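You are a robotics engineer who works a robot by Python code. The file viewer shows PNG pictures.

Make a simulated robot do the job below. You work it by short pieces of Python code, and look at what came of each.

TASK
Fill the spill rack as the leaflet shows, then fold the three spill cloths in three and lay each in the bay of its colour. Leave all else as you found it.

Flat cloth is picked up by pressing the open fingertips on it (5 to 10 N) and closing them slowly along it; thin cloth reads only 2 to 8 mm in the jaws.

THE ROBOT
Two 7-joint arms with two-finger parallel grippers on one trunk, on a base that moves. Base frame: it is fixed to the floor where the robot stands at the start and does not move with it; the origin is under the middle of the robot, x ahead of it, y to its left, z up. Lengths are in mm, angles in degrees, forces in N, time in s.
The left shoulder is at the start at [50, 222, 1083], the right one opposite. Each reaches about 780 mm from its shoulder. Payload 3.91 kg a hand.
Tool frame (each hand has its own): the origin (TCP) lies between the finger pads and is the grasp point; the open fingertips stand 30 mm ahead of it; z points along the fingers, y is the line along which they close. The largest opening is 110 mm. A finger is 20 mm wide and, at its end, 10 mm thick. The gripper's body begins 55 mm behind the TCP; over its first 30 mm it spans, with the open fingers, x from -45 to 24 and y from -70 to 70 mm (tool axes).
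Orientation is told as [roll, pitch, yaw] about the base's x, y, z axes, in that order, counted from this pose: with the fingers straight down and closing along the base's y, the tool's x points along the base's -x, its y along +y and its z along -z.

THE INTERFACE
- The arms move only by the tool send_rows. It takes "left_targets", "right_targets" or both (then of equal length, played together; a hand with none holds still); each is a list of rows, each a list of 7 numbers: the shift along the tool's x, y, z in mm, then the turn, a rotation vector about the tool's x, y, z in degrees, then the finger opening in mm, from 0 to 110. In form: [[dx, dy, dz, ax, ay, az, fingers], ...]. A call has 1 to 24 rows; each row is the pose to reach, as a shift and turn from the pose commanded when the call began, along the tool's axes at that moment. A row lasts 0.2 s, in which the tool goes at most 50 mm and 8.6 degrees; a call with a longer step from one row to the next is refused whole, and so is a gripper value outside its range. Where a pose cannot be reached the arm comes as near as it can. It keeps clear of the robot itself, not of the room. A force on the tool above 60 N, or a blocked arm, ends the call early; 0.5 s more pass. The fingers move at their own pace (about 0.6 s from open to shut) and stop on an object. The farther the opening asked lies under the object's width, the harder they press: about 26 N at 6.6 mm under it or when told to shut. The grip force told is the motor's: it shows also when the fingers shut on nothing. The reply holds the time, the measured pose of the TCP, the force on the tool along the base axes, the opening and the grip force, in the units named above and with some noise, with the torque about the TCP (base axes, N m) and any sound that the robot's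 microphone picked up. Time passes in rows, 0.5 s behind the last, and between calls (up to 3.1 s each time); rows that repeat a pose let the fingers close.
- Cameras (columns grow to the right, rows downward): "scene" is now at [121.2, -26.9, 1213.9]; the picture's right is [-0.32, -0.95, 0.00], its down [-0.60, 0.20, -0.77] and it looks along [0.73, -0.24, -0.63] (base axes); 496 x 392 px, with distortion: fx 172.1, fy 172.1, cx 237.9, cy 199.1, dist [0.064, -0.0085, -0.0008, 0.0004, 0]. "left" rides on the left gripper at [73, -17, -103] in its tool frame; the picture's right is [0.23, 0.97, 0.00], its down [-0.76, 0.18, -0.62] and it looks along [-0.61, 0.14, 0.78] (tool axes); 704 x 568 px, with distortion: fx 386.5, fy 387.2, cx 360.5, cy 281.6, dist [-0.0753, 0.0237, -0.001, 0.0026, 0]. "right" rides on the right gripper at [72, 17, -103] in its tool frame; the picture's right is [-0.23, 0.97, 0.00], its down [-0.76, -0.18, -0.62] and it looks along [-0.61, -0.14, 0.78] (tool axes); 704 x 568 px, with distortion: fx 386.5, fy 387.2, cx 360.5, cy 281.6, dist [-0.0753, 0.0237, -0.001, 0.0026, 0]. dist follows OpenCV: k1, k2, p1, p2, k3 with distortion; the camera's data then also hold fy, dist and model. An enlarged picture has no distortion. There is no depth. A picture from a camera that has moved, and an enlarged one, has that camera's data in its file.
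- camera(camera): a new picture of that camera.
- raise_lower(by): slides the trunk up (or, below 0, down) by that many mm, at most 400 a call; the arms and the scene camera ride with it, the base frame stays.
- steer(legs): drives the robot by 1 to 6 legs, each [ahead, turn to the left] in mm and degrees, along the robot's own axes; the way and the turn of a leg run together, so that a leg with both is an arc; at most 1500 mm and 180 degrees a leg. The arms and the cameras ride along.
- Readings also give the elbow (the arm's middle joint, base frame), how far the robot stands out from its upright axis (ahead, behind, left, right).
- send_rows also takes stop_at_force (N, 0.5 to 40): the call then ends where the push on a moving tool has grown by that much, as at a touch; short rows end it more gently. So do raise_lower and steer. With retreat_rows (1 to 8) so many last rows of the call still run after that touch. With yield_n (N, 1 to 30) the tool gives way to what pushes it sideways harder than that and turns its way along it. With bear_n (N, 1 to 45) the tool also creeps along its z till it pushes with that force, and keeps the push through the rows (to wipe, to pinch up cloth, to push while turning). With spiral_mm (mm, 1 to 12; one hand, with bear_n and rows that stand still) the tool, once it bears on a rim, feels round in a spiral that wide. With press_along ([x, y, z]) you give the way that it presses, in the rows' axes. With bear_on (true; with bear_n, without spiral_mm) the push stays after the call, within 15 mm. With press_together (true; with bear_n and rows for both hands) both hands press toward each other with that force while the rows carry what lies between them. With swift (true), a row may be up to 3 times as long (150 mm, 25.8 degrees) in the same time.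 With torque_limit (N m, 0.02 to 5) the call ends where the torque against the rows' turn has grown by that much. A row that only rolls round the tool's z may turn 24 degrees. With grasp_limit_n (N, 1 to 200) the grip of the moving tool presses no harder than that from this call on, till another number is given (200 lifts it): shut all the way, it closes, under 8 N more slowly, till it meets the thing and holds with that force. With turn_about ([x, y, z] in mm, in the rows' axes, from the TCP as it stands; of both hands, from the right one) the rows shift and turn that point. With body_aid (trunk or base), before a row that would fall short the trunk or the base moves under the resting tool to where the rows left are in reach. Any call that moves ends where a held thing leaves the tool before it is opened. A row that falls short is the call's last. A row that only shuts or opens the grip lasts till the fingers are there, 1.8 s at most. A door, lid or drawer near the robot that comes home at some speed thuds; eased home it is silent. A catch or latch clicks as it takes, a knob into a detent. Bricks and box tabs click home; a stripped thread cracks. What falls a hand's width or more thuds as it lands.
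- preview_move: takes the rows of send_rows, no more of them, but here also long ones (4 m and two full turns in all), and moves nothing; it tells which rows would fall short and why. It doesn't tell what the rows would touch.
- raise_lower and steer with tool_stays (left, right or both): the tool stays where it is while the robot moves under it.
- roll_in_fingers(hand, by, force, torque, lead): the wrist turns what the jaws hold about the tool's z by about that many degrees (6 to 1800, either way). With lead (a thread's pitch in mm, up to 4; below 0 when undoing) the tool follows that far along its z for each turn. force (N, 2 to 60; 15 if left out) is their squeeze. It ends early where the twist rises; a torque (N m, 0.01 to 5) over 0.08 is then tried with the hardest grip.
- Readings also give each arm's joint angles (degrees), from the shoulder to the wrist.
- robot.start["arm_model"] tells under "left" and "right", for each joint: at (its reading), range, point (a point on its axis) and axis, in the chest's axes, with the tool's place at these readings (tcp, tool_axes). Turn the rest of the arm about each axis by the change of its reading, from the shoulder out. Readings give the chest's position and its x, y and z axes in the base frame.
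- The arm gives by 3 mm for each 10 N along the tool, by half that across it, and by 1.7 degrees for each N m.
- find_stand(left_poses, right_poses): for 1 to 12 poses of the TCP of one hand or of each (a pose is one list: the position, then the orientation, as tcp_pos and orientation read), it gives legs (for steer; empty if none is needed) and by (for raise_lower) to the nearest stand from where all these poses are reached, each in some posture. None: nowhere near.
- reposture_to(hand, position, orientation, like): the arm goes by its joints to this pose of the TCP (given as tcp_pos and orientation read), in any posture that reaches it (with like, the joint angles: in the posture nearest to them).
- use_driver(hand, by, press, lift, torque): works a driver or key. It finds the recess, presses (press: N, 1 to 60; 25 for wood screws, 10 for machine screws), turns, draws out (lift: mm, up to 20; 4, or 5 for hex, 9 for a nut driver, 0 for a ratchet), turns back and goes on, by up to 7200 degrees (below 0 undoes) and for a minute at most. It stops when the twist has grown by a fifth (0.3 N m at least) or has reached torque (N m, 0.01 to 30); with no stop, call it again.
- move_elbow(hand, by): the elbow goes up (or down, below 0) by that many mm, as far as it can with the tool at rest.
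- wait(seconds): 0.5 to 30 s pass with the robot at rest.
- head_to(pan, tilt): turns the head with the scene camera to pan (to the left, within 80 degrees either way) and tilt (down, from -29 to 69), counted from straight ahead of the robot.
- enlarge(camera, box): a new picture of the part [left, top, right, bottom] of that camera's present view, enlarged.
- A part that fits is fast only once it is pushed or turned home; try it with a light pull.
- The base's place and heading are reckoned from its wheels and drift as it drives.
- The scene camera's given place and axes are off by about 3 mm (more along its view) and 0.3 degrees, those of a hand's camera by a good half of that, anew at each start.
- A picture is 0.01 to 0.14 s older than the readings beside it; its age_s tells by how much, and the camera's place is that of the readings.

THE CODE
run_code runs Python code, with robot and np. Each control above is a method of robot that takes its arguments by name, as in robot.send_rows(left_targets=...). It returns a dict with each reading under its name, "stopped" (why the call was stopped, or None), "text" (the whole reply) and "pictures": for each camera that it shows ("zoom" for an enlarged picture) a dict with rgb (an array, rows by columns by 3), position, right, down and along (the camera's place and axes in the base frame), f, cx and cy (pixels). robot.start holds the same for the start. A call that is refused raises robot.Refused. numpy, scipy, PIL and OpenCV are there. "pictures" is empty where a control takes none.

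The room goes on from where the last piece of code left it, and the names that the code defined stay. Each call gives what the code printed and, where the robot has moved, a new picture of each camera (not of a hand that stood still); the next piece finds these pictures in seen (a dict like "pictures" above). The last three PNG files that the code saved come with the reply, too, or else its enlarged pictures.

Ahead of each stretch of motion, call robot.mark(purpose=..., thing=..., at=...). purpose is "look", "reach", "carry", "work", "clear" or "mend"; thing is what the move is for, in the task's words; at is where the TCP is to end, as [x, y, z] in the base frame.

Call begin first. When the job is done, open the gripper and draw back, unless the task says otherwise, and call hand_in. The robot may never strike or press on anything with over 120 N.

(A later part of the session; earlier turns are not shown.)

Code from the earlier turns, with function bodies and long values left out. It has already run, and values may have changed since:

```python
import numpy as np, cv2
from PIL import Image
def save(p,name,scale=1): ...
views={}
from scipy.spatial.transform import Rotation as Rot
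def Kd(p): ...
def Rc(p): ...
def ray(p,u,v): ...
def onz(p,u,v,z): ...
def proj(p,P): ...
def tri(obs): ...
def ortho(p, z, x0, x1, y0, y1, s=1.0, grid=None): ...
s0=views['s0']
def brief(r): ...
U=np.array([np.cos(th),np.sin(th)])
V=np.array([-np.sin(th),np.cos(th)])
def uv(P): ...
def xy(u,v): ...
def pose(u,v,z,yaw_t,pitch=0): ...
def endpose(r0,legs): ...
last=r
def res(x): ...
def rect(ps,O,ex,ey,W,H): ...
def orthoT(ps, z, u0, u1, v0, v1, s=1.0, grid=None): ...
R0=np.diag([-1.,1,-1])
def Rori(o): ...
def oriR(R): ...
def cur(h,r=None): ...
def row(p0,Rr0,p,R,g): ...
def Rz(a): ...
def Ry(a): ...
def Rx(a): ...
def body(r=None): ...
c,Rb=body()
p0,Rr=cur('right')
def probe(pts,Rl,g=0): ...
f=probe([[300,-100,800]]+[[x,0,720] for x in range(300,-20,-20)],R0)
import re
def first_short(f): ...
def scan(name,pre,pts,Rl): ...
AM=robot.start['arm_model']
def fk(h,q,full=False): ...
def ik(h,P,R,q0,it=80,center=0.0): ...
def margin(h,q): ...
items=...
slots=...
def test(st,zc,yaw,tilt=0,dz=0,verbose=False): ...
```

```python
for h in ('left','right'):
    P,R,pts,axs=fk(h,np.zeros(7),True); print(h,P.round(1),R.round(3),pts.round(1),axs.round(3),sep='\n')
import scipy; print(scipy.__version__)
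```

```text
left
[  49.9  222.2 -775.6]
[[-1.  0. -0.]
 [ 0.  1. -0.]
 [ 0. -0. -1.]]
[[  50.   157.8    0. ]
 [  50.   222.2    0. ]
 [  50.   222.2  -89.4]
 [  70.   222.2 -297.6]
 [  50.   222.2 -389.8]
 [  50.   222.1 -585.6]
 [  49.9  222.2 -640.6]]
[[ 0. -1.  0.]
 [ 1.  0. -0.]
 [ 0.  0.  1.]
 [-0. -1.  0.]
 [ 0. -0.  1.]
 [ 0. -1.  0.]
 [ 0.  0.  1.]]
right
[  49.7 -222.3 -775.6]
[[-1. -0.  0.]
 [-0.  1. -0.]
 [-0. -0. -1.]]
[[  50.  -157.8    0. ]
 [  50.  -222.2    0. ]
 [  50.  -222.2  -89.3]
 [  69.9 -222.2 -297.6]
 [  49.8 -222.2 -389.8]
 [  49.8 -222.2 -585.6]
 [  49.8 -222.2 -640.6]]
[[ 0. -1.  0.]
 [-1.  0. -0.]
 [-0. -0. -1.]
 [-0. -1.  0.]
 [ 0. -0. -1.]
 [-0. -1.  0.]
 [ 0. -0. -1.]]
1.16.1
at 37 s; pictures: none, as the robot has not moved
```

```python
import warnings; warnings.filterwarnings('ignore')
EU=np.array([20,0,-297.6]); EF=np.array([-20,0,-288.])
_q4=np.linspace(2,144,400); _q4=_q4[_q4>7.9]
_W=np.array([EU+Ry(-a)@EF for a in _q4]); _d=np.linalg.norm(_W,axis=1)
LO,HI=np.array(AM['left']['range']).T
def ikall(h,P,R,n=72):
    sg=1 if h=='left' else -1
    S=np.array([50,sg*222.2,0]); W=P-190*R[:,2]-S; d=np.linalg.norm(W)
    if d>_d[0] or d<_d[-1]: return np.zeros((0,7)),np.zeros((0,3))
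    q4=np.interp(-d,-_d,_q4); w0=EU+Ry(-q4)@EF
    A=Rot.align_vectors([W/d],[w0/np.linalg.norm(w0)])[0]
    Rs=Rot.from_rotvec(np.outer(np.linspace(0,2*np.pi,n,endpoint=False),W/d))*A
    e=Rs.as_euler('YXZ',degrees=True)
    e2=np.c_[e[:,0]+180,180-e[:,1],e[:,2]+180]
    Rw=Rot.from_matrix(Ry(q4))*Rs.inv()*Rot.from_matrix(R@R0.T)
    w=Rw.as_euler('ZYZ',degrees=True); w2=np.c_[w[:,0]+180,-w[:,1],w[:,2]+180]
    El=Rs.apply(EU)+S
    Q=[];E=[]
    for a in (e,e2):
        for b in (w,w2):
            q=np.c_[-a[:,0],sg*a[:,1],sg*a[:,2],np.full(n,q4),sg*b[:,0],-b[:,1],sg*b[:,2]]
            Q.append((q+180)%360-180);E.append(El)
    return np.vstack(Q),np.vstack(E)
def best(h,P,R,fam=True):
    Q,E=ikall(h,P,R)
    if len(Q)==0: return -99,None,None
    m=np.minimum(Q-LO,HI-Q); m[:,3]=np.minimum(HI[3]-Q[:,3],(Q[:,3]-8)); m=m.min(1)
    if fam: m[(Q[:,5]<0)|(Q[:,1]>90)]=-98
    i=m.argmax(); return m[i],Q[i],E[i]
P,R=fk('right',AM['right']['at']); print(best('right',P,R))
def test(st,zc,yaw,tilt=0,dz=0,h='right',L=None):
    uc,vc,hd=st; out=[]
    for n,(u,v,z) in (L or list(items.items())+list(slots.items())):
        P=Rz(-hd)@np.array([u-uc,v-vc,z+dz-zc]); R=Rz(yaw-hd)@Ry(-tilt)@R0
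        out.append(round(best(h,P,R)[0]))
    return out
print(list(items),list(slots))
for st in [(880,780,-30),(920,780,-45),(960,780,-60)]:
  for zc in (1083,1200):
    for yaw,tilt in ((-90,0),(-45,0),(-135,0),(-90,20)):
        print(st,zc,yaw,tilt,test(st,zc,yaw,tilt))
```

```text
(np.float64(22.10179741530692), array([ 145.75013067,   48.56070587, -117.76832648,  112.84288764,
        -51.97334429,   92.89820258, -123.72192366]), array([ 176.01795449, -433.58584244,  168.52673605]))
['eye', 'ind', 'n1', 'n2', 'ab', 'p1', 'p2', 'bag', 'tape'] ['eye', 'n1', 'n2', 'ab', 'p1', 'p2', 'ind', 'bag', 'tape']
(880, 780, -30) 1083 -90 0 [29, 14, 31, 13, 48, 46, 38, 48, 37, 23, 24, 19, 9, -99, 34, 33, 31, 28]
(880, 780, -30) 1083 -45 0 [29, 14, 31, 13, 48, 46, 42, 48, 40, 35, 25, 19, 9, -99, 30, 20, 31, 28]
(880, 780, -30) 1083 -135 0 [29, 14, 31, 13, 25, 11, 17, 11, 19, 30, 24, 19, 9, -99, 34, 33, 31, 28]
(880, 780, -30) 1083 -90 20 [19, 7, 18, 2, 34, 51, 48, 41, 45, 30, 26, 15, -99, 42, 39, 37, 30, 19]
(880, 780, -30) 1200 -90 0 [30, 22, 34, 17, 39, 32, 36, 36, 25, 37, 41, 31, 15, -99, 40, 46, 44, 35]
(880, 780, -30) 1200 -45 0 [30, 22, 34, 17, 39, 32, 36, 36, 25, 39, 25, 31, 15, -99, 31, 21, 37, 35]
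(880, 780, -30) 1200 -135 0 [30, 22, 33, 17, 25, 23, 31, 21, 25, 38, 41, 31, 15, -99, 40, 46, 44, 35]
(880, 780, -30) 1200 -90 20 [21, 16, 22, 8, 39, 37, 37, 35, 31, 46, 39, 19, 6, 41, 50, 47, 38, 28]
(920, 780, -45) 1083 -90 0 [32, 15, 35, 16, 46, 42, 32, 43, 28, 27, 30, 28, 16, -99, 32, 34, 35, 34]
(920, 780, -45) 1083 -45 0 [32, 15, 35, 16, 46, 42, 38, 43, 28, 31, 16, 28, 16, -99, 22, 14, 31, 34]
(920, 780, -45) 1083 -135 0 [32, 15, 26, 16, 20, 17, 30, 17, 28, 31, 30, 28, 16, -99, 32, 34, 35, 34]
(920, 780, -45) 1083 -90 20 [20, 7, 21, 4, 37, 46, 46, 43, 44, 37, 34, 22, 4, 35, 41, 37, 33, 25]
(920, 780, -45) 1200 -90 0 [33, 23, 38, 20, 38, 37, 28, 40, -99, 31, 40, 38, 21, -99, 19, 44, 42, 42]
(920, 780, -45) 1200 -45 0 [33, 23, 38, 20, 38, 37, 33, 40, -99, 32, 16, 29, 21, -99, 19, 16, 32, 42]
(920, 780, -45) 1200 -135 0 [33, 23, 27, 20, 21, 35, 33, 32, -99, 34, 40, 38, 21, -99, 19, 44, 42, 42]
(920, 780, -45) 1200 -90 20 [22, 16, 25, 10, 36, 38, 42, 39, 39, 46, 45, 26, 11, 21, 51, 47, 41, 34]
(960, 780, -60) 1083 -90 0 [38, 20, 31, 23, 39, 36, 16, 38, -99, -99, 32, 32, 24, -99, -99, 36, 36, 39]
(960, 780, -60) 1083 -45 0 [38, 20, 31, 23, 39, 36, 16, 38, -99, -99, 8, 21, 24, -99, -99, 6, 24, 39]
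(960, 780, -60) 1083 -135 0 [33, 20, 19, 23, 20, 32, 16, 29, -99, -99, 32, 32, 24, -99, -99, 36, 36, 39]
(960, 780, -60) 1083 -90 20 [25, 11, 28, 10, 36, 44, 38, 32, 44, 40, 37, 30, 12, -99, 42, 42, 37, 31]
(960, 780, -60) 1200 -90 0 [39, 28, 31, 27, 39, 26, -99, 39, -99, -99, 40, 39, 28, -99, -99, 34, 42, 43]
(960, 780, -60) 1200 -45 0 [39, 28, 31, 27, 39, 26, -99, 39, -99, -99, 10, 22, 28, -99, -99, 12, 23, 43]
(960, 780, -60) 1200 -135 0 [36, 28, 29, 27, 47, 26, -99, 45, -99, -99, 40, 39, 28, -99, -99, 34, 42, 43]
(960, 780, -60) 1200 -90 20 [27, 20, 29, 15, 35, 42, 40, 32, 29, 43, 46, 34, 18, -99, 34, 48, 42, 38]
at 37 s; pictures: none, as the robot has not moved
```

```python
here=last['robot x, y, heading']
legs=[[-110,67.3],[-350,0],[-740,90],[-235,0],[0,-38]]
for k in range(1,6):
    e=endpose(here,legs[:k]); print(uv(e),round(e[2]+14.8,1))
robot.mark(purpose='reach',thing='eye wash bottle',at=[*xy(1030,455),1088])
r=robot.steer(legs=legs); brief(r); last=r
r=robot.head_to(pan=-30,tilt=62); last=r
print(uv(r['robot x, y, heading']),r['robot x, y, heading'][2]+14.8)
views['e1']=robot.camera(camera='scene')['pictures']['scene']; save(views['e1'],'a.png',2.5)
```

```text
[1585.    8.] -90.0
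[1585.  358.] -90.0
[1114.  829.] 0.0
[879. 829.] 0.0
[879. 829.] -38.0
{'t': 48.8, 'stopped': None, 'left_tcp_pos': [1516.1, 271.6, 1033.6], 'left_orientation': [0.1, 0.0, -51.2], 'left_wrist_force': [-0.3, 1.0, 0.3], 'left_grip_width': 109.8, 'right_tcp_pos': [1118.7, 140.5, 1087.7], 'right_orientation': [0.1, -0.1, -51.3], 'right_wrist_force': [0.0, -0.1, -0.2], 'right_grip_width': 109.9, 'robot x, y, heading': [1059.1, 537.7, -51.2]}
   ['cut short: leg 3']
[887. 790.] -36.5
at 50 s; pictures: scene, right, left, a.png
```

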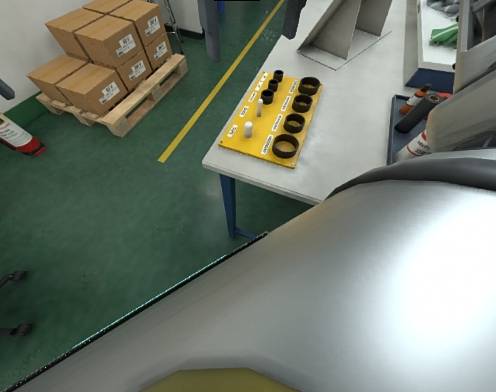

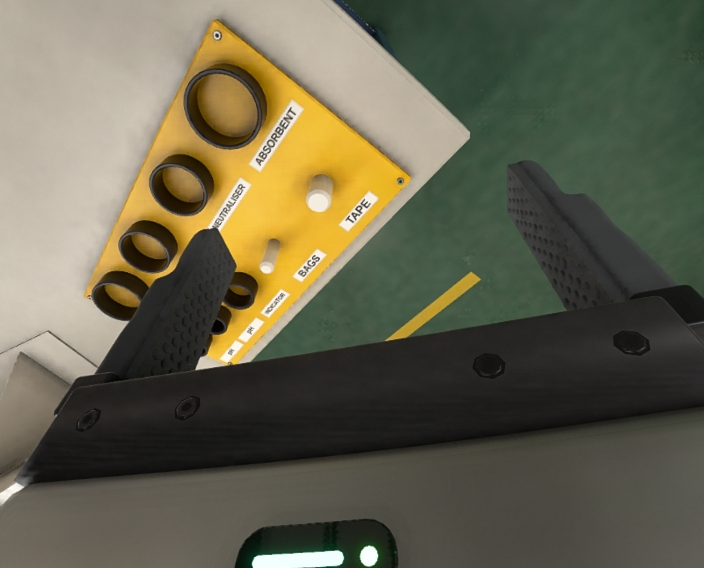

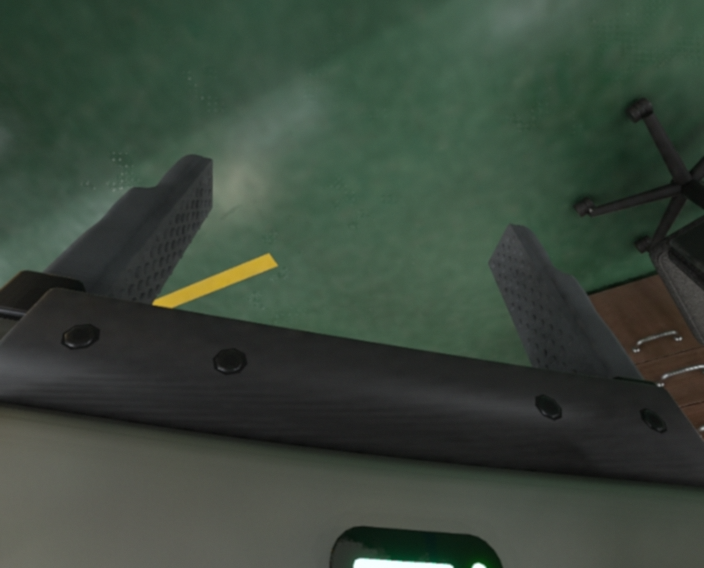

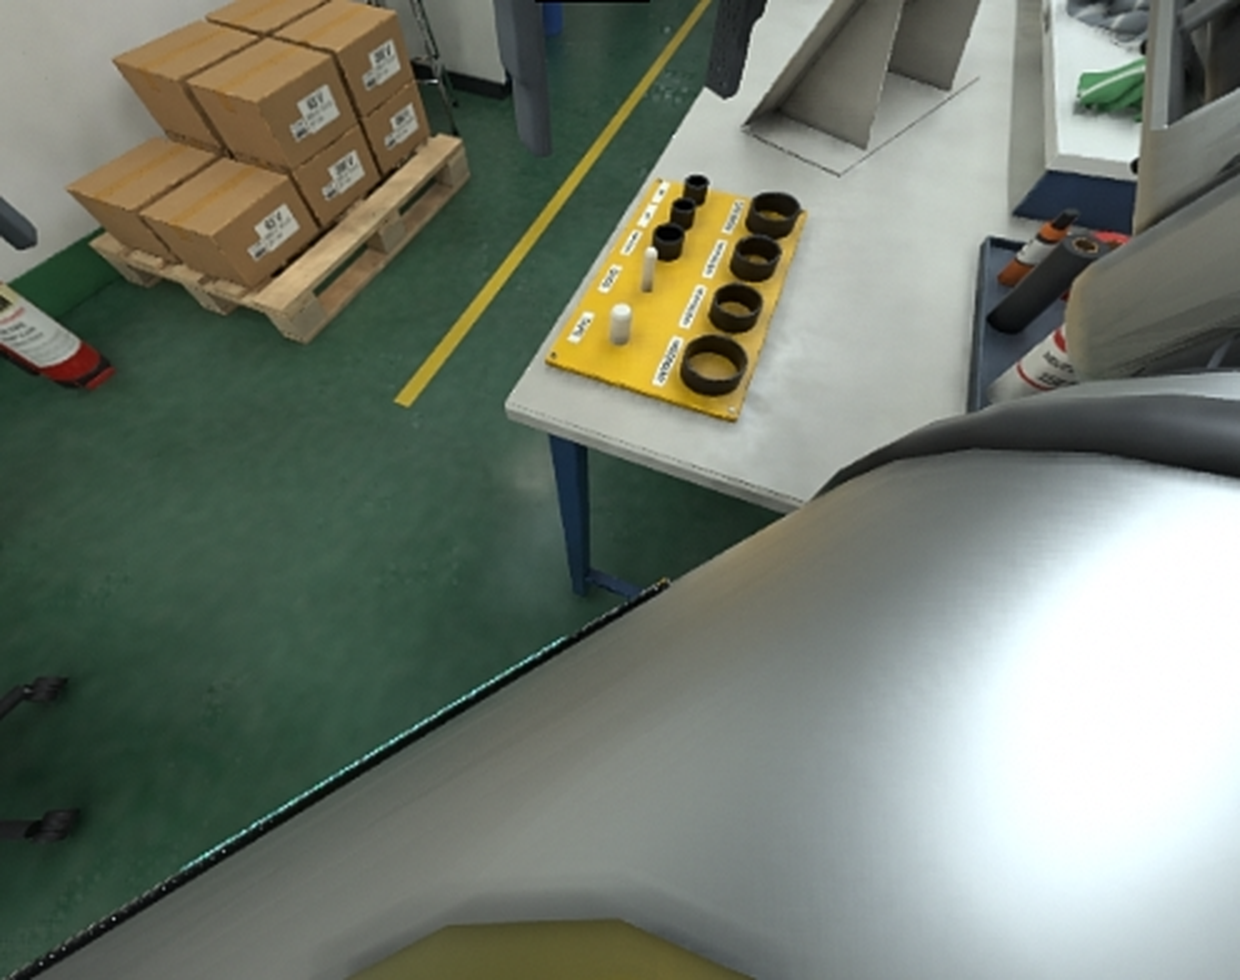

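```python
e1=views['e1']; rr=seen['right']; views['e1r']=rr
print(e1['position'],uv(e1['position']))
for n,a,b in [('corner',(505,404),(470,131)),('screwNL',(553,356),(400,181)),('screwNR',(732,409),(217,35)),('tapepeg',(620,311),(318,201)),('bagpeg',(651,251),(267,267))]:
    X,e=tri([(e1,a[0]/2.5,a[1]/2.5),(rr,*b)]); print(n,uv(X),X[2].round(1),e)
print('leg',uv(onz(e1,581/2.5,595/2.5,0)),'edge',uv(onz(e1,805/2.5,503/2.5,808)))
# base outline by previews (fingers down, low)
c,Rb=body(); p0,Rr=cur('right')
print(robot.raise_lower.__doc__)
```

```text
[1093.8  445.2 1183.8] [944. 710.]
corner [1158.  459.] 809.3 [3.5, 3.5]
screwNL [1139.  378.] 815.1 [2.6, 2.6]
screwNR [928. 376.] 820.6 [1.8, 1.8]
tapepeg [1079.  323.] 854.9 [3.1, 3.1]
bagpeg [1078.  235.] 869.7 [1.9, 1.9]
leg [1108.  428.] edge [835. 451.]
None
at 50 s; pictures: none, as the robot has not moved
```

```python
r=robot.head_to(pan=-45,tilt=40); last=r
views['e2']=robot.camera(camera='scene')['pictures']['scene']; save(views['e2'],'a.png',2.5)
Image.fromarray(s0['rgb'][340:392,220:310]).resize((900,520),Image.LANCZOS).save('b.png')
for z in (0,60,120):
    print(z,[onz(s0,a,b,z).round() for a,b in [(245,373),(271,361),(283,390),(251,390)]])
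```

```text
0 [array([ 249., -105.,    0.]), array([ 246., -245.,    0.]), array([ 146., -254.,    0.]), array([ 191., -113.,    0.])]
60 [array([ 243., -102.,   60.]), array([ 240., -234.,   60.]), array([ 145., -242.,   60.]), array([ 187., -109.,   60.])]
120 [array([236., -98., 120.]), array([ 234., -223.,  120.]), array([ 143., -231.,  120.]), array([ 184., -105.,  120.])]
at 51 s; pictures: scene, a.png, b.png
```

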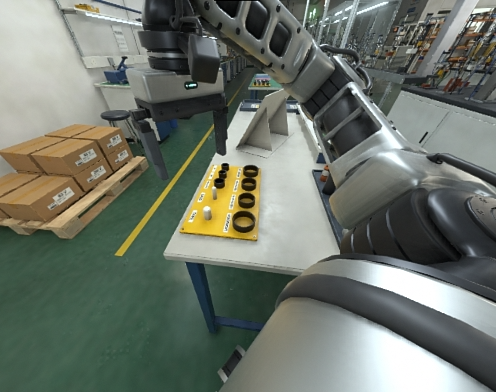

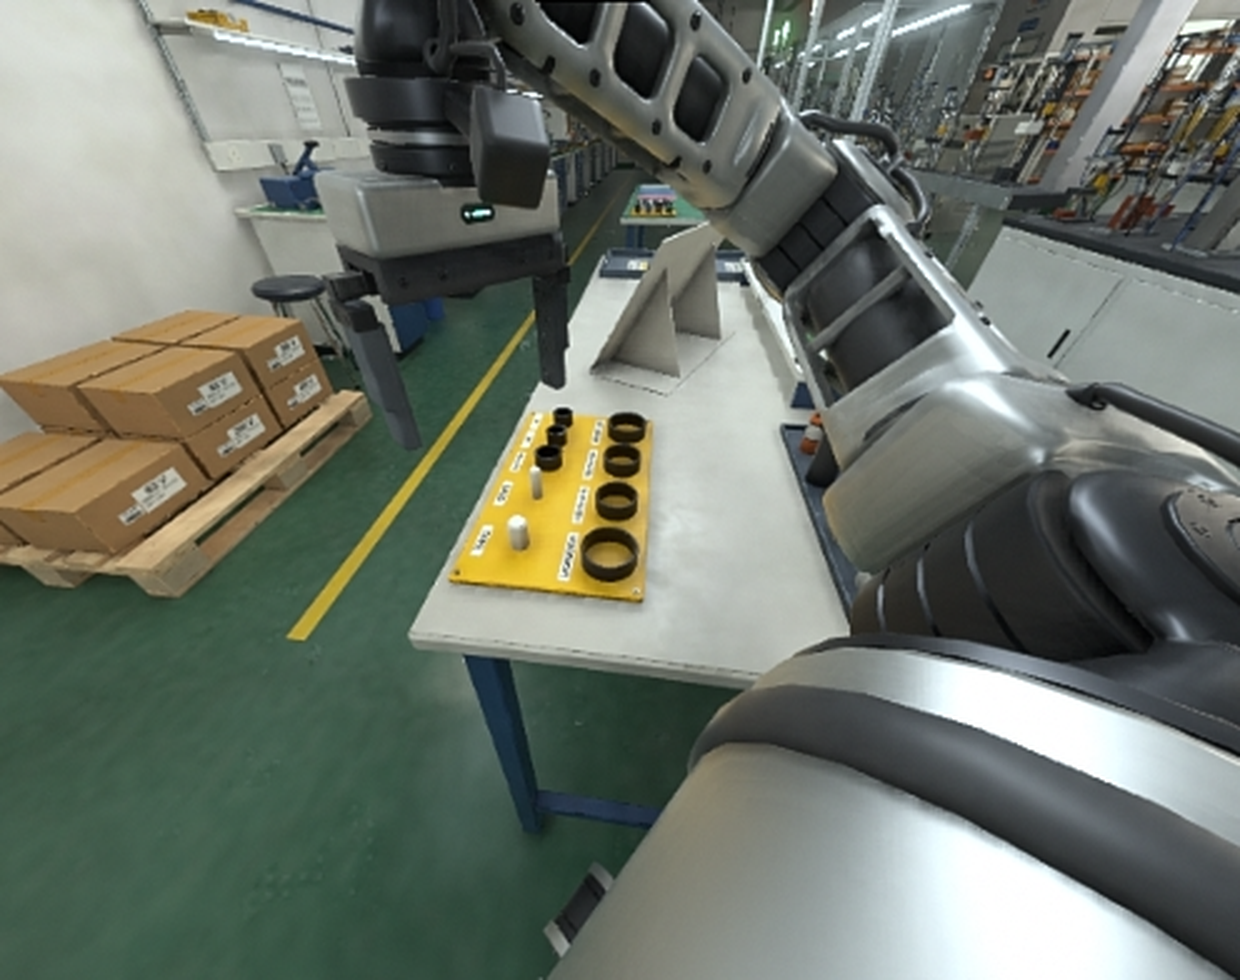

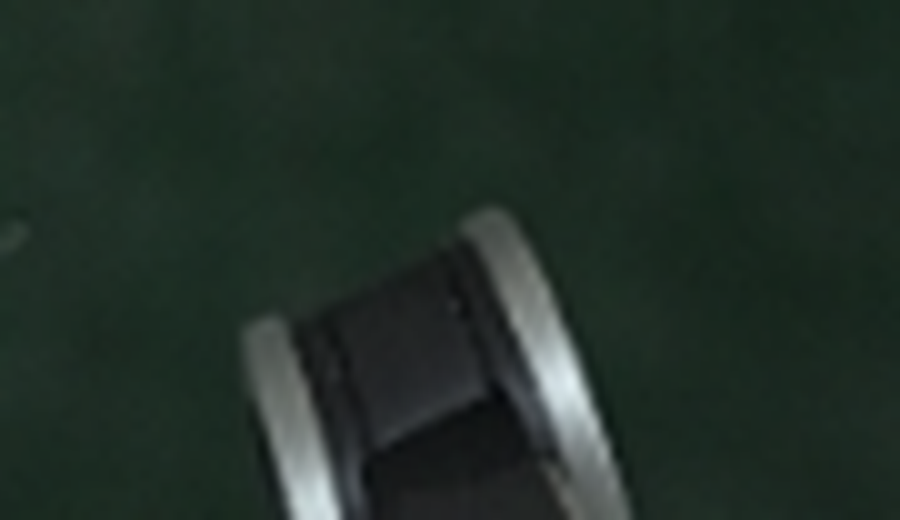

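```python
def tobody(p,r):
    c,Rb=body(r); q=dict(p); q['position']=Rb.T@(np.array(p['position'])-c)
    for k in ('right','down','along'): q[k]=Rb.T@np.array(p[k])
    return q
a=tobody(s0,robot.start); b=tobody(views['e2'],last)
print(a['position'],b['position'])
print(tri([(a,245,372),(b,546/2.5,927/2.5)]),tri([(a,268.5,361),(b,596/2.5,864/2.5)]))
e2=views['e2']
print('leg foot',uv(onz(e2,524/2.5,831/2.5,0)),uv(onz(e2,542/2.5,831/2.5,0)))
for z in (100,130,160): print(z,uv(onz(e2,541/2.5,792/2.5,z)),uv(onz(e2,545/2.5,812/2.5,z)))
r=robot.enlarge(camera='scene',box=[190,300,290,392]); save(r['pictures']['zoom'],'a.png',2)
```

```text
[ 123.50255594  -28.13127576 1213.9       ] [  98.23907486  -58.58723557 1212.7       ]
(array([204.00710227, -77.51719796, 444.2429596 ]), [2.6, 2.6]) (array([ 214.88077983, -176.74511025,  332.96507973]), [2.2, 2.2])
leg foot [1130.  430.] [1090.  425.]
100 [1095.  382.] [1078.  415.]
130 [1091.  390.] [1074.  422.]
160 [1086.  398.] [1070.  429.]
at 51 s; pictures: a.png
```

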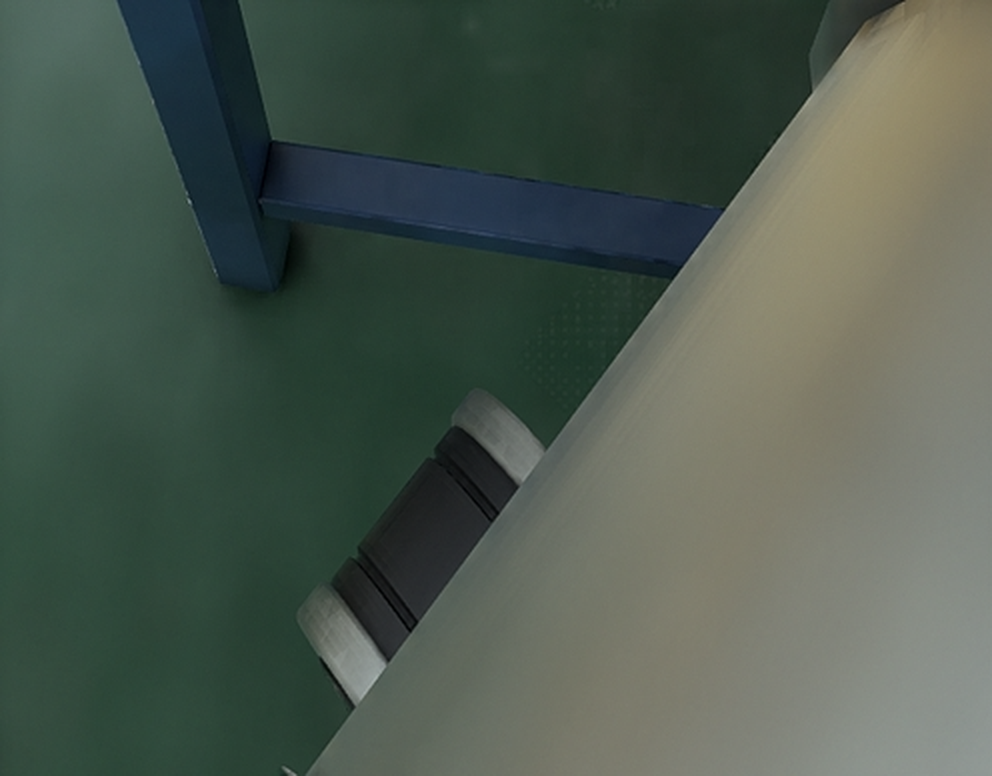

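```python
robot.mark(purpose='reach',thing='eye wash bottle',at=[*xy(1080,385),1088])
r=robot.steer(legs=[[80,-4]]); brief(r); last=r
print(uv(r['robot x, y, heading']),r['robot x, y, heading'][2]+14.8)
views['e3']=robot.camera(camera='scene')['pictures']['scene']
views['e3r']=robot.camera(camera='right')['pictures']['right']
q=proj(views['e3'],[[*xy(1030,195),820]])[0]; print(q)
box=[int(q[0]-62),int(q[1]-48),int(q[0]+62),int(q[1]+50)]
views['e3z']=robot.enlarge(camera='scene',box=box)['pictures']['zoom']; save(views['e3z'],'a.png',2)
print({k:v for k,v in views['e3z'].items() if k!='rgb'})
```

```text
{'t': 52.7, 'stopped': None, 'left_tcp_pos': [1543.7, 178.3, 1034.4], 'left_orientation': [0.0, 0.0, -55.1], 'left_wrist_force': [-0.9, 0.4, 0.6], 'left_grip_width': 109.8, 'right_tcp_pos': [1138.9, 74.7, 1088.2], 'right_orientation': [0.0, 0.1, -55.2], 'right_wrist_force': [-1.5, 0.0, 0.3], 'right_grip_width': 109.9, 'robot x, y, heading': [1103.7, 480.2, -55.1]}
[944. 746.] -40.3
[235.11963394 203.90542071]
{'position': array([1113.8,  361.1, 1212.7]), 'right': array([-9.844e-01,  1.758e-01,  1.000e-04]), 'down': array([ 0.1132,  0.634 , -0.765 ]), 'along': array([-0.1346, -0.7531, -0.644 ]), 'f': 684.6, 'cx': 259.2, 'cy': 174.5, 'age_s': 0.023}
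at 53 s; pictures: scene, right, left, a.png
```

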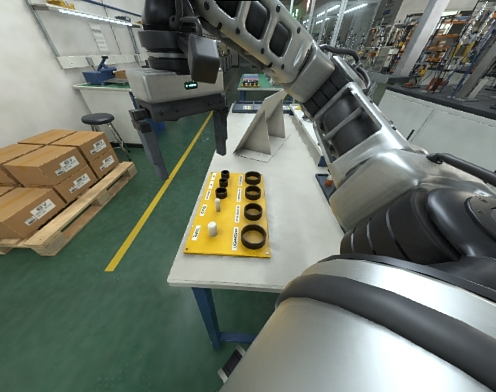

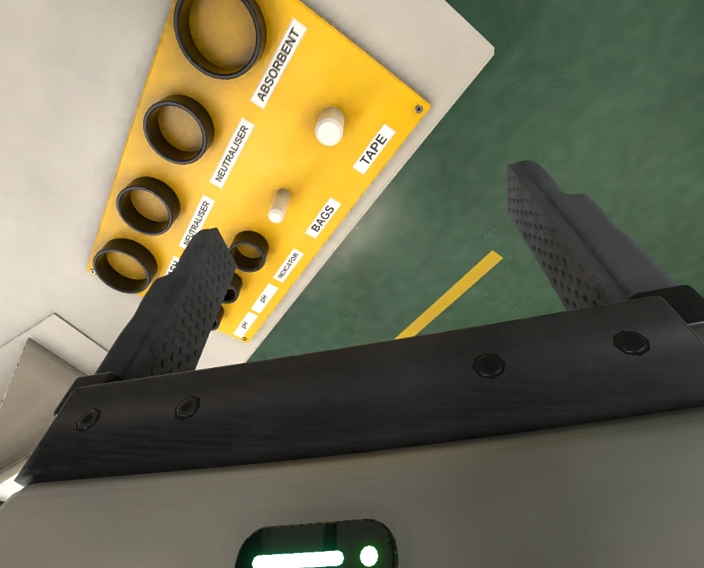

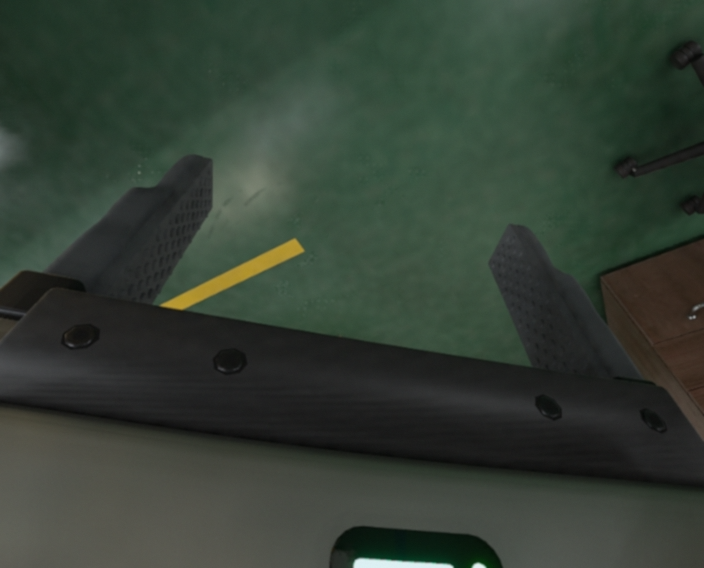

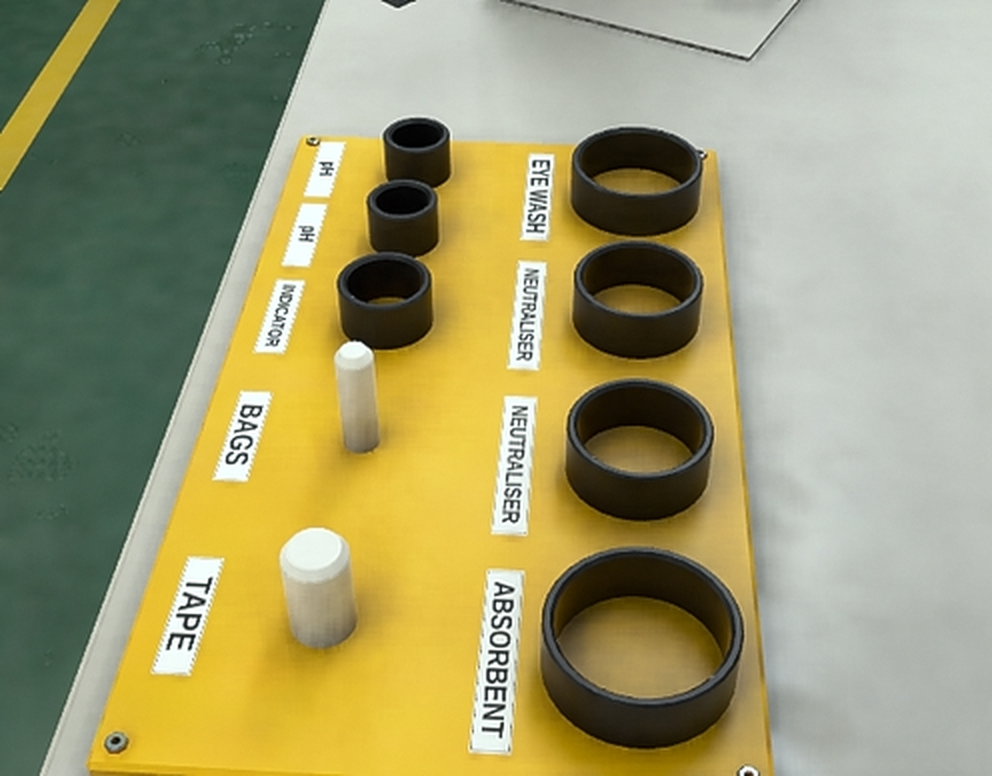

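```python
from scipy.spatial.transform import Slerp
def T(u,v,z): return np.array([*xy(u,v),float(z)])
def uvz(P): return np.array([P[0]*U[0]+P[1]*U[1],P[0]*V[0]+P[1]*V[1],P[2]]).round(1)
def RT(yaw,tilt=0,roll=0): return Rz(yaw-14.8)@Ry(-tilt)@Rx(roll)@R0
grip={'left':110.,'right':110.}
def dense(h,wps,blend):
    p0,Rr=cur(h); K=[(p0,Rr,grip[h])]
    for w in wps:
        w=list(w)+[None]*(3-len(w)); K.append((np.array(w[0],float) if w[0] is not None else K[-1][0],w[1] if w[1] is not None else K[-1][1],w[2] if w[2] is not None else K[-1][2]))
    n=len(K)-1; t=np.linspace(0,n,n*100+1)
    Pk=np.array([k[0] for k in K]); P=np.stack([np.interp(t,range(n+1),Pk[:,i]) for i in range(3)],1)
    for i in range(1,n):
        a=np.linalg.norm(Pk[i]-Pk[i-1]); b=np.linalg.norm(Pk[i+1]-Pk[i]); bl=blend[i-1] if hasattr(blend,'__len__') else blend
        if a<1 or b<1 or bl<=0: continue
        fa=min(0.5,bl/a); fb=min(0.5,bl/b); A=Pk[i]+(Pk[i-1]-Pk[i])*fa; B=Pk[i]+(Pk[i+1]-Pk[i])*fb
        m=(t>=i-fa)&(t<=i+fb); s=np.interp(t[m],[i-fa,i,i+fb],[0,.5,1])[:,None]
        P[m]=(1-s)**2*A+2*s*(1-s)*Pk[i]+s*s*B
    Rs=Slerp(range(n+1),Rot.from_matrix([k[1] for k in K]))(t)
    G=np.interp(t,range(n+1),[k[2] for k in K])
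    return t,P,Rs,G
def plan(left=None,right=None,v=45,w=8,blend=30,ease=1.5):
    D={h:dense(h,wp,blend) for h,wp in (('left',left),('right',right)) if wp is not None}
    ds=None
    for h,(t,P,Rs,G) in D.items():
        vv=np.repeat(v,100) if hasattr(v,'__len__') else v
        d=np.maximum.reduce([np.linalg.norm(np.diff(P,axis=0),axis=1)/vv,np.degrees((Rs[:-1].inv()*Rs[1:]).magnitude())/w,np.abs(np.diff(G))/40])
        ds=d if ds is None else np.maximum(ds,d)
    S=np.r_[0,np.cumsum(ds+1e-9)]; N=max(1,int(np.ceil(S[-1]+(ease*0.8 if S[-1]>1 else 0))))
    while True:
        k=np.arange(N)+0.5; sp=np.minimum(1,np.minimum(k+0.25,N-k+0.25)/max(ease,1e-3)); sp*=S[-1]/sp.sum()
        if sp.max()<=1.02: break
        N+=1
    idx=np.clip(np.searchsorted(S,np.cumsum(sp)-1e-9),0,len(S)-1); idx[-1]=len(S)-1
    return {h:[(D[h][1][i],D[h][2][i].as_matrix(),float(D[h][3][i])) for i in idx] for h in D}
def rows_of(h,poses,base=None):
    p0,Rr=base or cur(h); return [[float(a) for a in row(p0,Rr,*q)] for q in poses]
def show(r):
    s='t%.1f'%r['t']
    for h in ('left','right'):
        if h+'_tcp_pos' in r and h in show.hands:
            o=np.array(r[h+'_orientation']); Rr=Rz(14.8)@Rori(o)
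            s+=' | %s %s ori %s F %s g %.1f/%.0fN'%(h[0].upper(),uvz(r[h+'_tcp_pos']).tolist(),oriR(Rr).round(1).tolist(),r[h+'_wrist_force'],r[h+'_grip_width'],r[h+'_grip_force'])
    extra=[l for l in r['text'].split('\n') if not any(l.startswith(k) for k in ['t:','left_','right_','trunk travel','robot x','stands out','chest','head pan'])]
    print(s,r['stopped'] or '',extra or '')
show.hands=('right',)
def play(pl,hold=0,check=True,**kw):
    global last
    pl={h:p+[p[-1]]*hold for h,p in pl.items()}
    N=len(next(iter(pl.values()))); nc=int(np.ceil(N/24)); cuts=np.linspace(0,N,nc+1).round().astype(int)
    for a,b in zip(cuts[:-1],cuts[1:]):
        args={h+'_targets':rows_of(h,p[a:b],None if a==0 else p[a-1][:2]) for h,p in pl.items()}
        if check:
            f=robot.preview_move(**args)
            if 'would fall short' in f['text']: print('PREVIEW:',f['text']); raise RuntimeError('falls short')
        r=robot.send_rows(**args,**kw); last=r
        for h,p in pl.items(): grip[h]=p[b-1][2]
        if r['stopped']: break
    show(r); return r
def go(left=None,right=None,v=45,w=8,blend=30,hold=0,ease=1.5,check=True,**kw):
    return play(plan(left,right,v,w,blend,ease),hold,check,**kw)
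def snap(cam,name=None):
    p=robot.camera(camera=cam)['pictures'][cam]
    if cam!='scene': p['tcp']=cur(cam)
    if name: views[name]=p
    return p
views['e3r']['tcp']=cur('right')
r=go(right=[(T(1000,225,1020),RT(-90))])
p=snap('right','r1'); print(r['right_joint angles'],uvz(r['right_elbow']),r['robot x, y, heading'],r['chest position'])
```

```text
t54.9 | R [999.3, 225.2, 1018.5] ori [0.3, 0.2, -90.3] F [0.3, -0.1, 0.4] g 109.9/0N  ["right joints allow a turn about the tool's z of: [260.0, -70.0]"]
[109.7, 74.8, -88.1, 108.0, -77.9, 108.0, -94.9] [ 728.4  266.1 1114.4] [1104.0, 479.8, -55.1] [1106.3, 478.1, 1082.3]
at 55 s; pictures: scene, right
```

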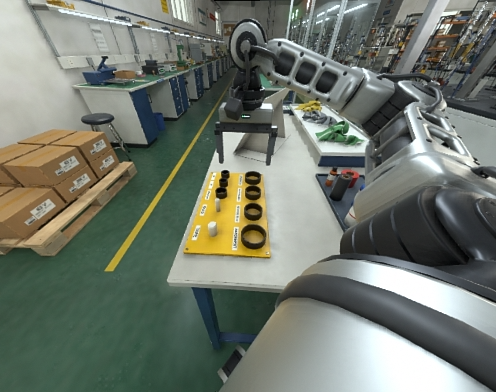

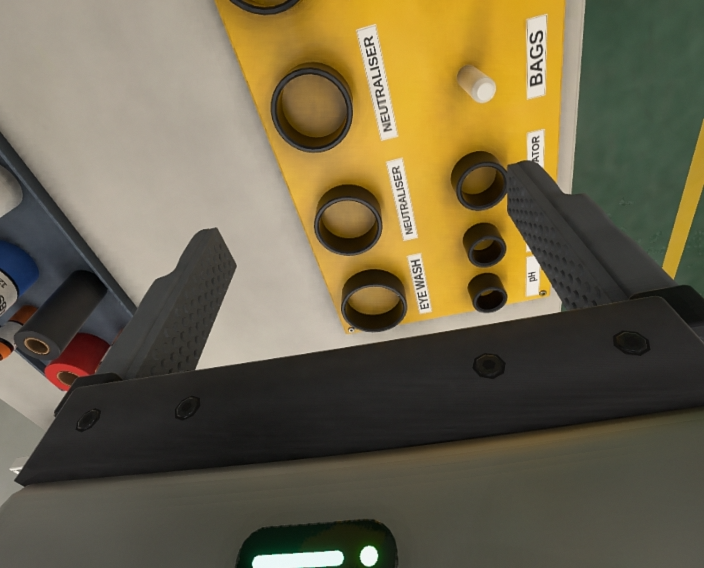

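```python
views['r1z']=[robot.enlarge(camera='right',box=b)['pictures']['zoom'] for b in [[250,40,570,340]]]
robot.mark(purpose='reach',thing='eye wash bottle',at=T(585,305,1035).tolist())
r=go(right=[(T(800,250,1045),RT(-105)),(T(585,305,1035),RT(-130))],blend=150)
p=snap('right','r2'); print(r['right_joint angles'],uvz(r['right_elbow']),r['robot x, y, heading'],r['chest position'])
save(p,'a.png',1.6)
```

```text
PREVIEW: right hand would fall short: row 3 (row 3: joint 6 at its end (1 is at the shoulder); short by 22.0 mm and 2.0 degrees; another posture of the arm reaches the last pose; with body_aid the robot looks for a place from which the rows are in reach)
Traceback (most recent call last):
  File "code24", line 4, in <module>
    r=go(right=[(T(800,250,1045),RT(-105)),(T(585,305,1035),RT(-130))],blend=150)
  File "code23", line 61, in go
    return play(plan(left,right,v,w,blend,ease),hold,check,**kw)
  File "code23", line 55, in play
    if 'would fall short' in f['text']: print('PREVIEW:',f['text']); raise RuntimeError('falls short')
                                                                     ^^^^^^^^^^^^^^^^^^^^^^^^^^^^^^^^^
RuntimeError: falls short
at 55 s; pictures: scene, 073_zoom.png
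```

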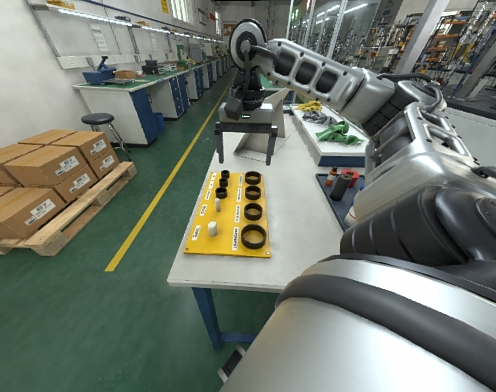

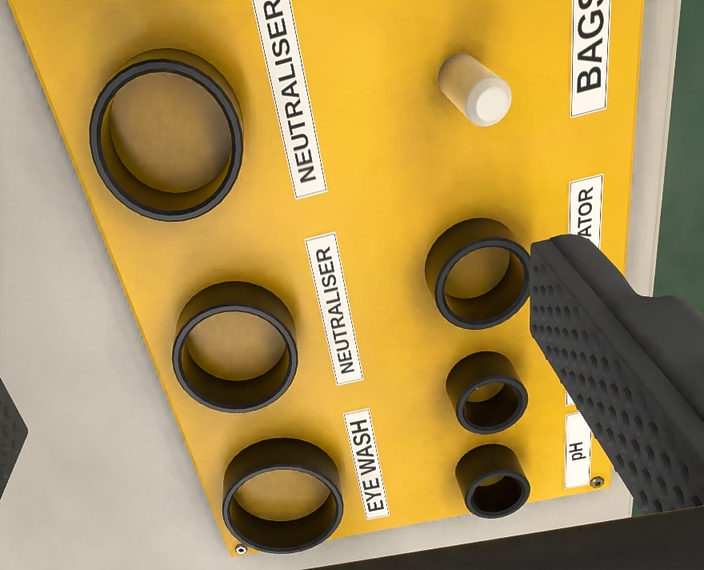

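```python
r=robot.raise_lower(by=65); last=r; show(r)
r=go(right=[(T(800,235,1050),RT(-105)),(T(585,305,1035),RT(-130))],blend=150)
p=snap('right','r2'); print(r['right_joint angles'],uvz(r['right_elbow']),r['robot x, y, heading'],r['chest position'])
save(p,'a.png',1.6)
```

```text
t56.2 | R [999.0, 225.6, 1083.5] ori [0.2, 0.2, -90.0] F [0.0, 0.2, 0.7] g 109.9/0N  
PREVIEW: right hand would fall short: row 11 (row 11: joint 2, 6 at its end (1 is at the shoulder); short by 11.0 mm and 1.0 degrees; another posture of the arm reaches the last pose; with body_aid the robot looks for a place from which the rows are in reach)
Traceback (most recent call last):
  File "code25", line 3, in <module>
    r=go(right=[(T(800,235,1050),RT(-105)),(T(585,305,1035),RT(-130))],blend=150)
  File "code23", line 61, in go
    return play(plan(left,right,v,w,blend,ease),hold,check,**kw)
  File "code23", line 55, in play
    if 'would fall short' in f['text']: print('PREVIEW:',f['text']); raise RuntimeError('falls short')
                                                                     ^^^^^^^^^^^^^^^^^^^^^^^^^^^^^^^^^
RuntimeError: falls short
at 56 s; pictures: scene, right, left
```

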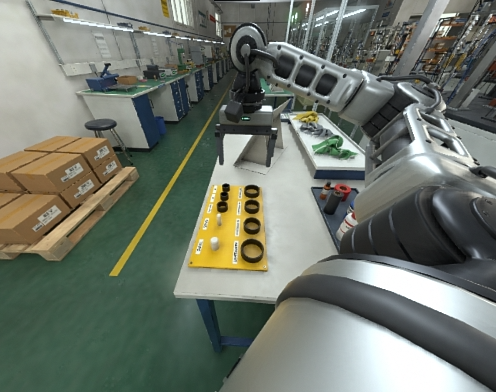

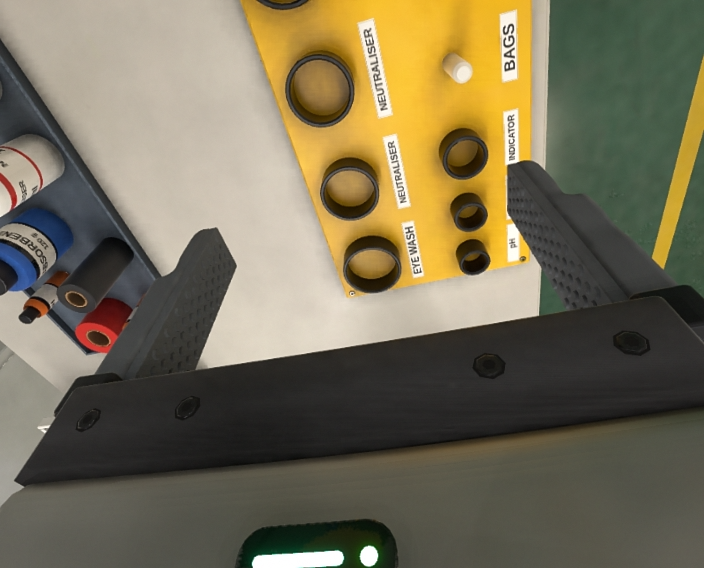

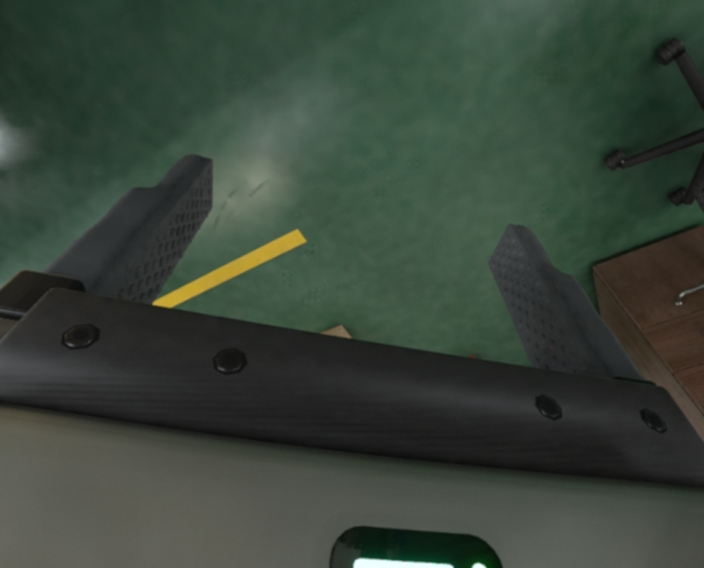

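```python
views['r1b']=snap('right')
def chestpose(P,R,r=None):
    r=r or last; C=np.array(r['chest position']); Rb=Rz(r['robot x, y, heading'][2]); return Rb.T@(P-C),Rb.T@R
def marg(Q):
    m=np.minimum(Q-LO,HI-Q); m[:,3]=np.minimum(HI[3]-Q[:,3],(Q[:,3]-8)); return m.min(1)
def follow(h,poses,q,pen=3.0):
    # least joint motion along poses given in chest axes
    out=[];q=np.array(q,float)
    for P,R in poses:
        Q,E=ikall(h,P,R,180)
        if len(Q)==0: out.append((-99,q,None)); continue
        m=marg(Q); cost=np.linalg.norm(Q-q,axis=1)+pen*np.clip(4-m,0,None)
        i=cost.argmin(); q=Q[i]; out.append((m[i],q,E[i]))
    return out
def simstand(st,zc,seq,q=None):
    uc,vc,hd=st; poses=[];ends=[]
    for a,b in zip(seq[:-1],seq[1:]):
        for s in np.linspace(0,1,10)[1:]:
            u,v,z,yaw=np.array(a)*(1-s)+np.array(b)*s
            poses.append((Rz(-hd)@np.array([u-uc,v-vc,z-zc]),Rz(yaw-hd)@R0))
        ends.append(len(poses)-1)
    o=follow('right',poses,q or last['right_joint angles'])
    for e,b in zip(ends,seq[1:]): print('   ',b,round(min(x[0] for x in o[e-8:e+1])),o[e][1].round().tolist())
seq=[(1000,225,1085,-90),(585,305,1035,-130),(575,310,920,-130),(575,310,1050,-130),(960,50,1000,-90),(960,50,925,-90),(650,335,1000,-90),(650,335,885,-90),(650,335,1000,-90),(965,335,960,-90),(965,335,870,-90),(965,335,980,-90),(590,390,980,-90),(590,390,850,-90),(590,390,1020,-90),(1075,30,1000,-90),(1075,30,870,-90),(595,45,1000,-90),(595,45,850,-90)]
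for st in [(944,746,-40.3),(1010,680,-63)]:
    print(st); simstand(st,1148,seq)
```

```text
(944, 746, -40.3)
    (585, 305, 1035, -130) -1 [102.0, 148.0, -74.0, 113.0, -90.0, 115.0, -127.0]
    (575, 310, 920, -130) -8 [113.0, 155.0, -93.0, 114.0, -107.0, 104.0, -134.0]
    (575, 310, 1050, -130) -8 [100.0, 148.0, -70.0, 111.0, -89.0, 116.0, -129.0]
    (960, 50, 1000, -90) 4 [102.0, 68.0, -100.0, 67.0, -87.0, 93.0, -132.0]
    (960, 50, 925, -90) 22 [86.0, 69.0, -90.0, 67.0, -90.0, 85.0, -132.0]
    (650, 335, 1000, -90) -9 [82.0, 156.0, -81.0, 130.0, -81.0, 90.0, -156.0]
    (650, 335, 885, -90) -9 [83.0, 151.0, -107.0, 128.0, -98.0, 71.0, -153.0]
    (650, 335, 1000, -90) -10 [75.0, 157.0, -81.0, 130.0, -78.0, 83.0, -157.0]
    (965, 335, 960, -90) -99 [66.0, 85.0, -64.0, 139.0, -90.0, 92.0, -77.0]
    (965, 335, 870, -90) 5 [34.0, 81.0, -53.0, 135.0, -108.0, 82.0, -78.0]
    (965, 335, 980, -90) 5 [80.0, 85.0, -74.0, 138.0, -86.0, 95.0, -77.0]
    (590, 390, 980, -90) -99 [107.0, 168.0, -79.0, 128.0, -95.0, 111.0, -173.0]
    (590, 390, 850, -90) -27 [115.0, 174.0, -103.0, 124.0, -116.0, 96.0, -179.0]
    (590, 390, 1020, -90) -26 [109.0, 163.0, -70.0, 127.0, -91.0, 121.0, -170.0]
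    (1075, 30, 1000, -90) -6 [98.0, 43.0, -100.0, 37.0, -83.0, 92.0, -136.0]
    (1075, 30, 870, -90) 24 [82.0, 41.0, -94.0, 33.0, -85.0, 79.0, -138.0]
    (595, 45, 1000, -90) 0 [-42.0, 123.0, -69.0, 45.0, -155.0, -74.0, -35.0]
    (595, 45, 850, -90) -1 [-67.0, 110.0, -34.0, 39.0, -165.0, -60.0, -31.0]
(1010, 680, -63)
    (585, 305, 1035, -130) 5 [98.0, 128.0, -77.0, 115.0, -86.0, 109.0, -126.0]
    (575, 310, 920, -130) 8 [97.0, 133.0, -99.0, 116.0, -96.0, 88.0, -130.0]
    (575, 310, 1050, -130) 4 [96.0, 129.0, -73.0, 113.0, -85.0, 111.0, -128.0]
    (960, 50, 1000, -90) 7 [94.0, 47.0, -89.0, 70.0, -89.0, 95.0, -130.0]
    (960, 50, 925, -90) 21 [85.0, 47.0, -87.0, 70.0, -93.0, 88.0, -130.0]
    (650, 335, 1000, -90) 12 [87.0, 134.0, -79.0, 132.0, -82.0, 95.0, -155.0]
    (650, 335, 885, -90) 11 [82.0, 131.0, -104.0, 131.0, -99.0, 72.0, -152.0]
    (650, 335, 1000, -90) 11 [87.0, 134.0, -79.0, 132.0, -82.0, 95.0, -155.0]
    (965, 335, 960, -90) -99 [88.0, 62.0, -87.0, 140.0, -90.0, 91.0, -75.0]
    (965, 335, 870, -90) 4 [69.0, 61.0, -90.0, 137.0, -110.0, 85.0, -76.0]
    (965, 335, 980, -90) 4 [92.0, 62.0, -87.0, 140.0, -85.0, 93.0, -75.0]
    (590, 390, 980, -90) -99 [96.0, 149.0, -86.0, 130.0, -89.0, 100.0, -172.0]
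    (590, 390, 850, -90) -3 [91.0, 146.0, -114.0, 125.0, -105.0, 72.0, -171.0]
    (590, 390, 1020, -90) -4 [78.0, 151.0, -76.0, 128.0, -77.0, 90.0, -174.0]
    (1075, 30, 1000, -90) 7 [87.0, 21.0, -68.0, 42.0, -108.0, 102.0, -134.0]
    (1075, 30, 870, -90) 15 [74.0, 19.0, -68.0, 39.0, -113.0, 88.0, -136.0]
    (595, 45, 1000, -90) 1 [-55.0, 143.0, -48.0, 50.0, -156.0, -71.0, -36.0]
    (595, 45, 850, -90) -9 [-75.0, 134.0, -26.0, 45.0, -162.0, -57.0, -33.0]
at 56 s; pictures: none, as the robot has not moved
```

```python
r=robot.steer(legs=[[55,0],[40,-22.7]]); last=r; show(r)
print(uv(r['robot x, y, heading']),r['robot x, y, heading'][2]+14.8)
snap('right','r3'); snap('scene','e4'); save(views['e4'],'a.png',2)
```

```text
t59.0 | R [1019.4, 208.7, 1086.0] ori [0.3, 0.2, -90.0] F [-0.1, 0.6, 0.9] g 109.9/0N stopped in leg 1: the robot was blocked (the scanner: something stands in the base's way); the commanded pose is now the measured one ['stops so far: 1', "stopped in leg 1: the robot was blocked (the scanner: something stands in the base's way); the commanded pose is now the measured one"]
[970. 729.] -40.3
at 59 s; pictures: scene, right, left, a.png
```

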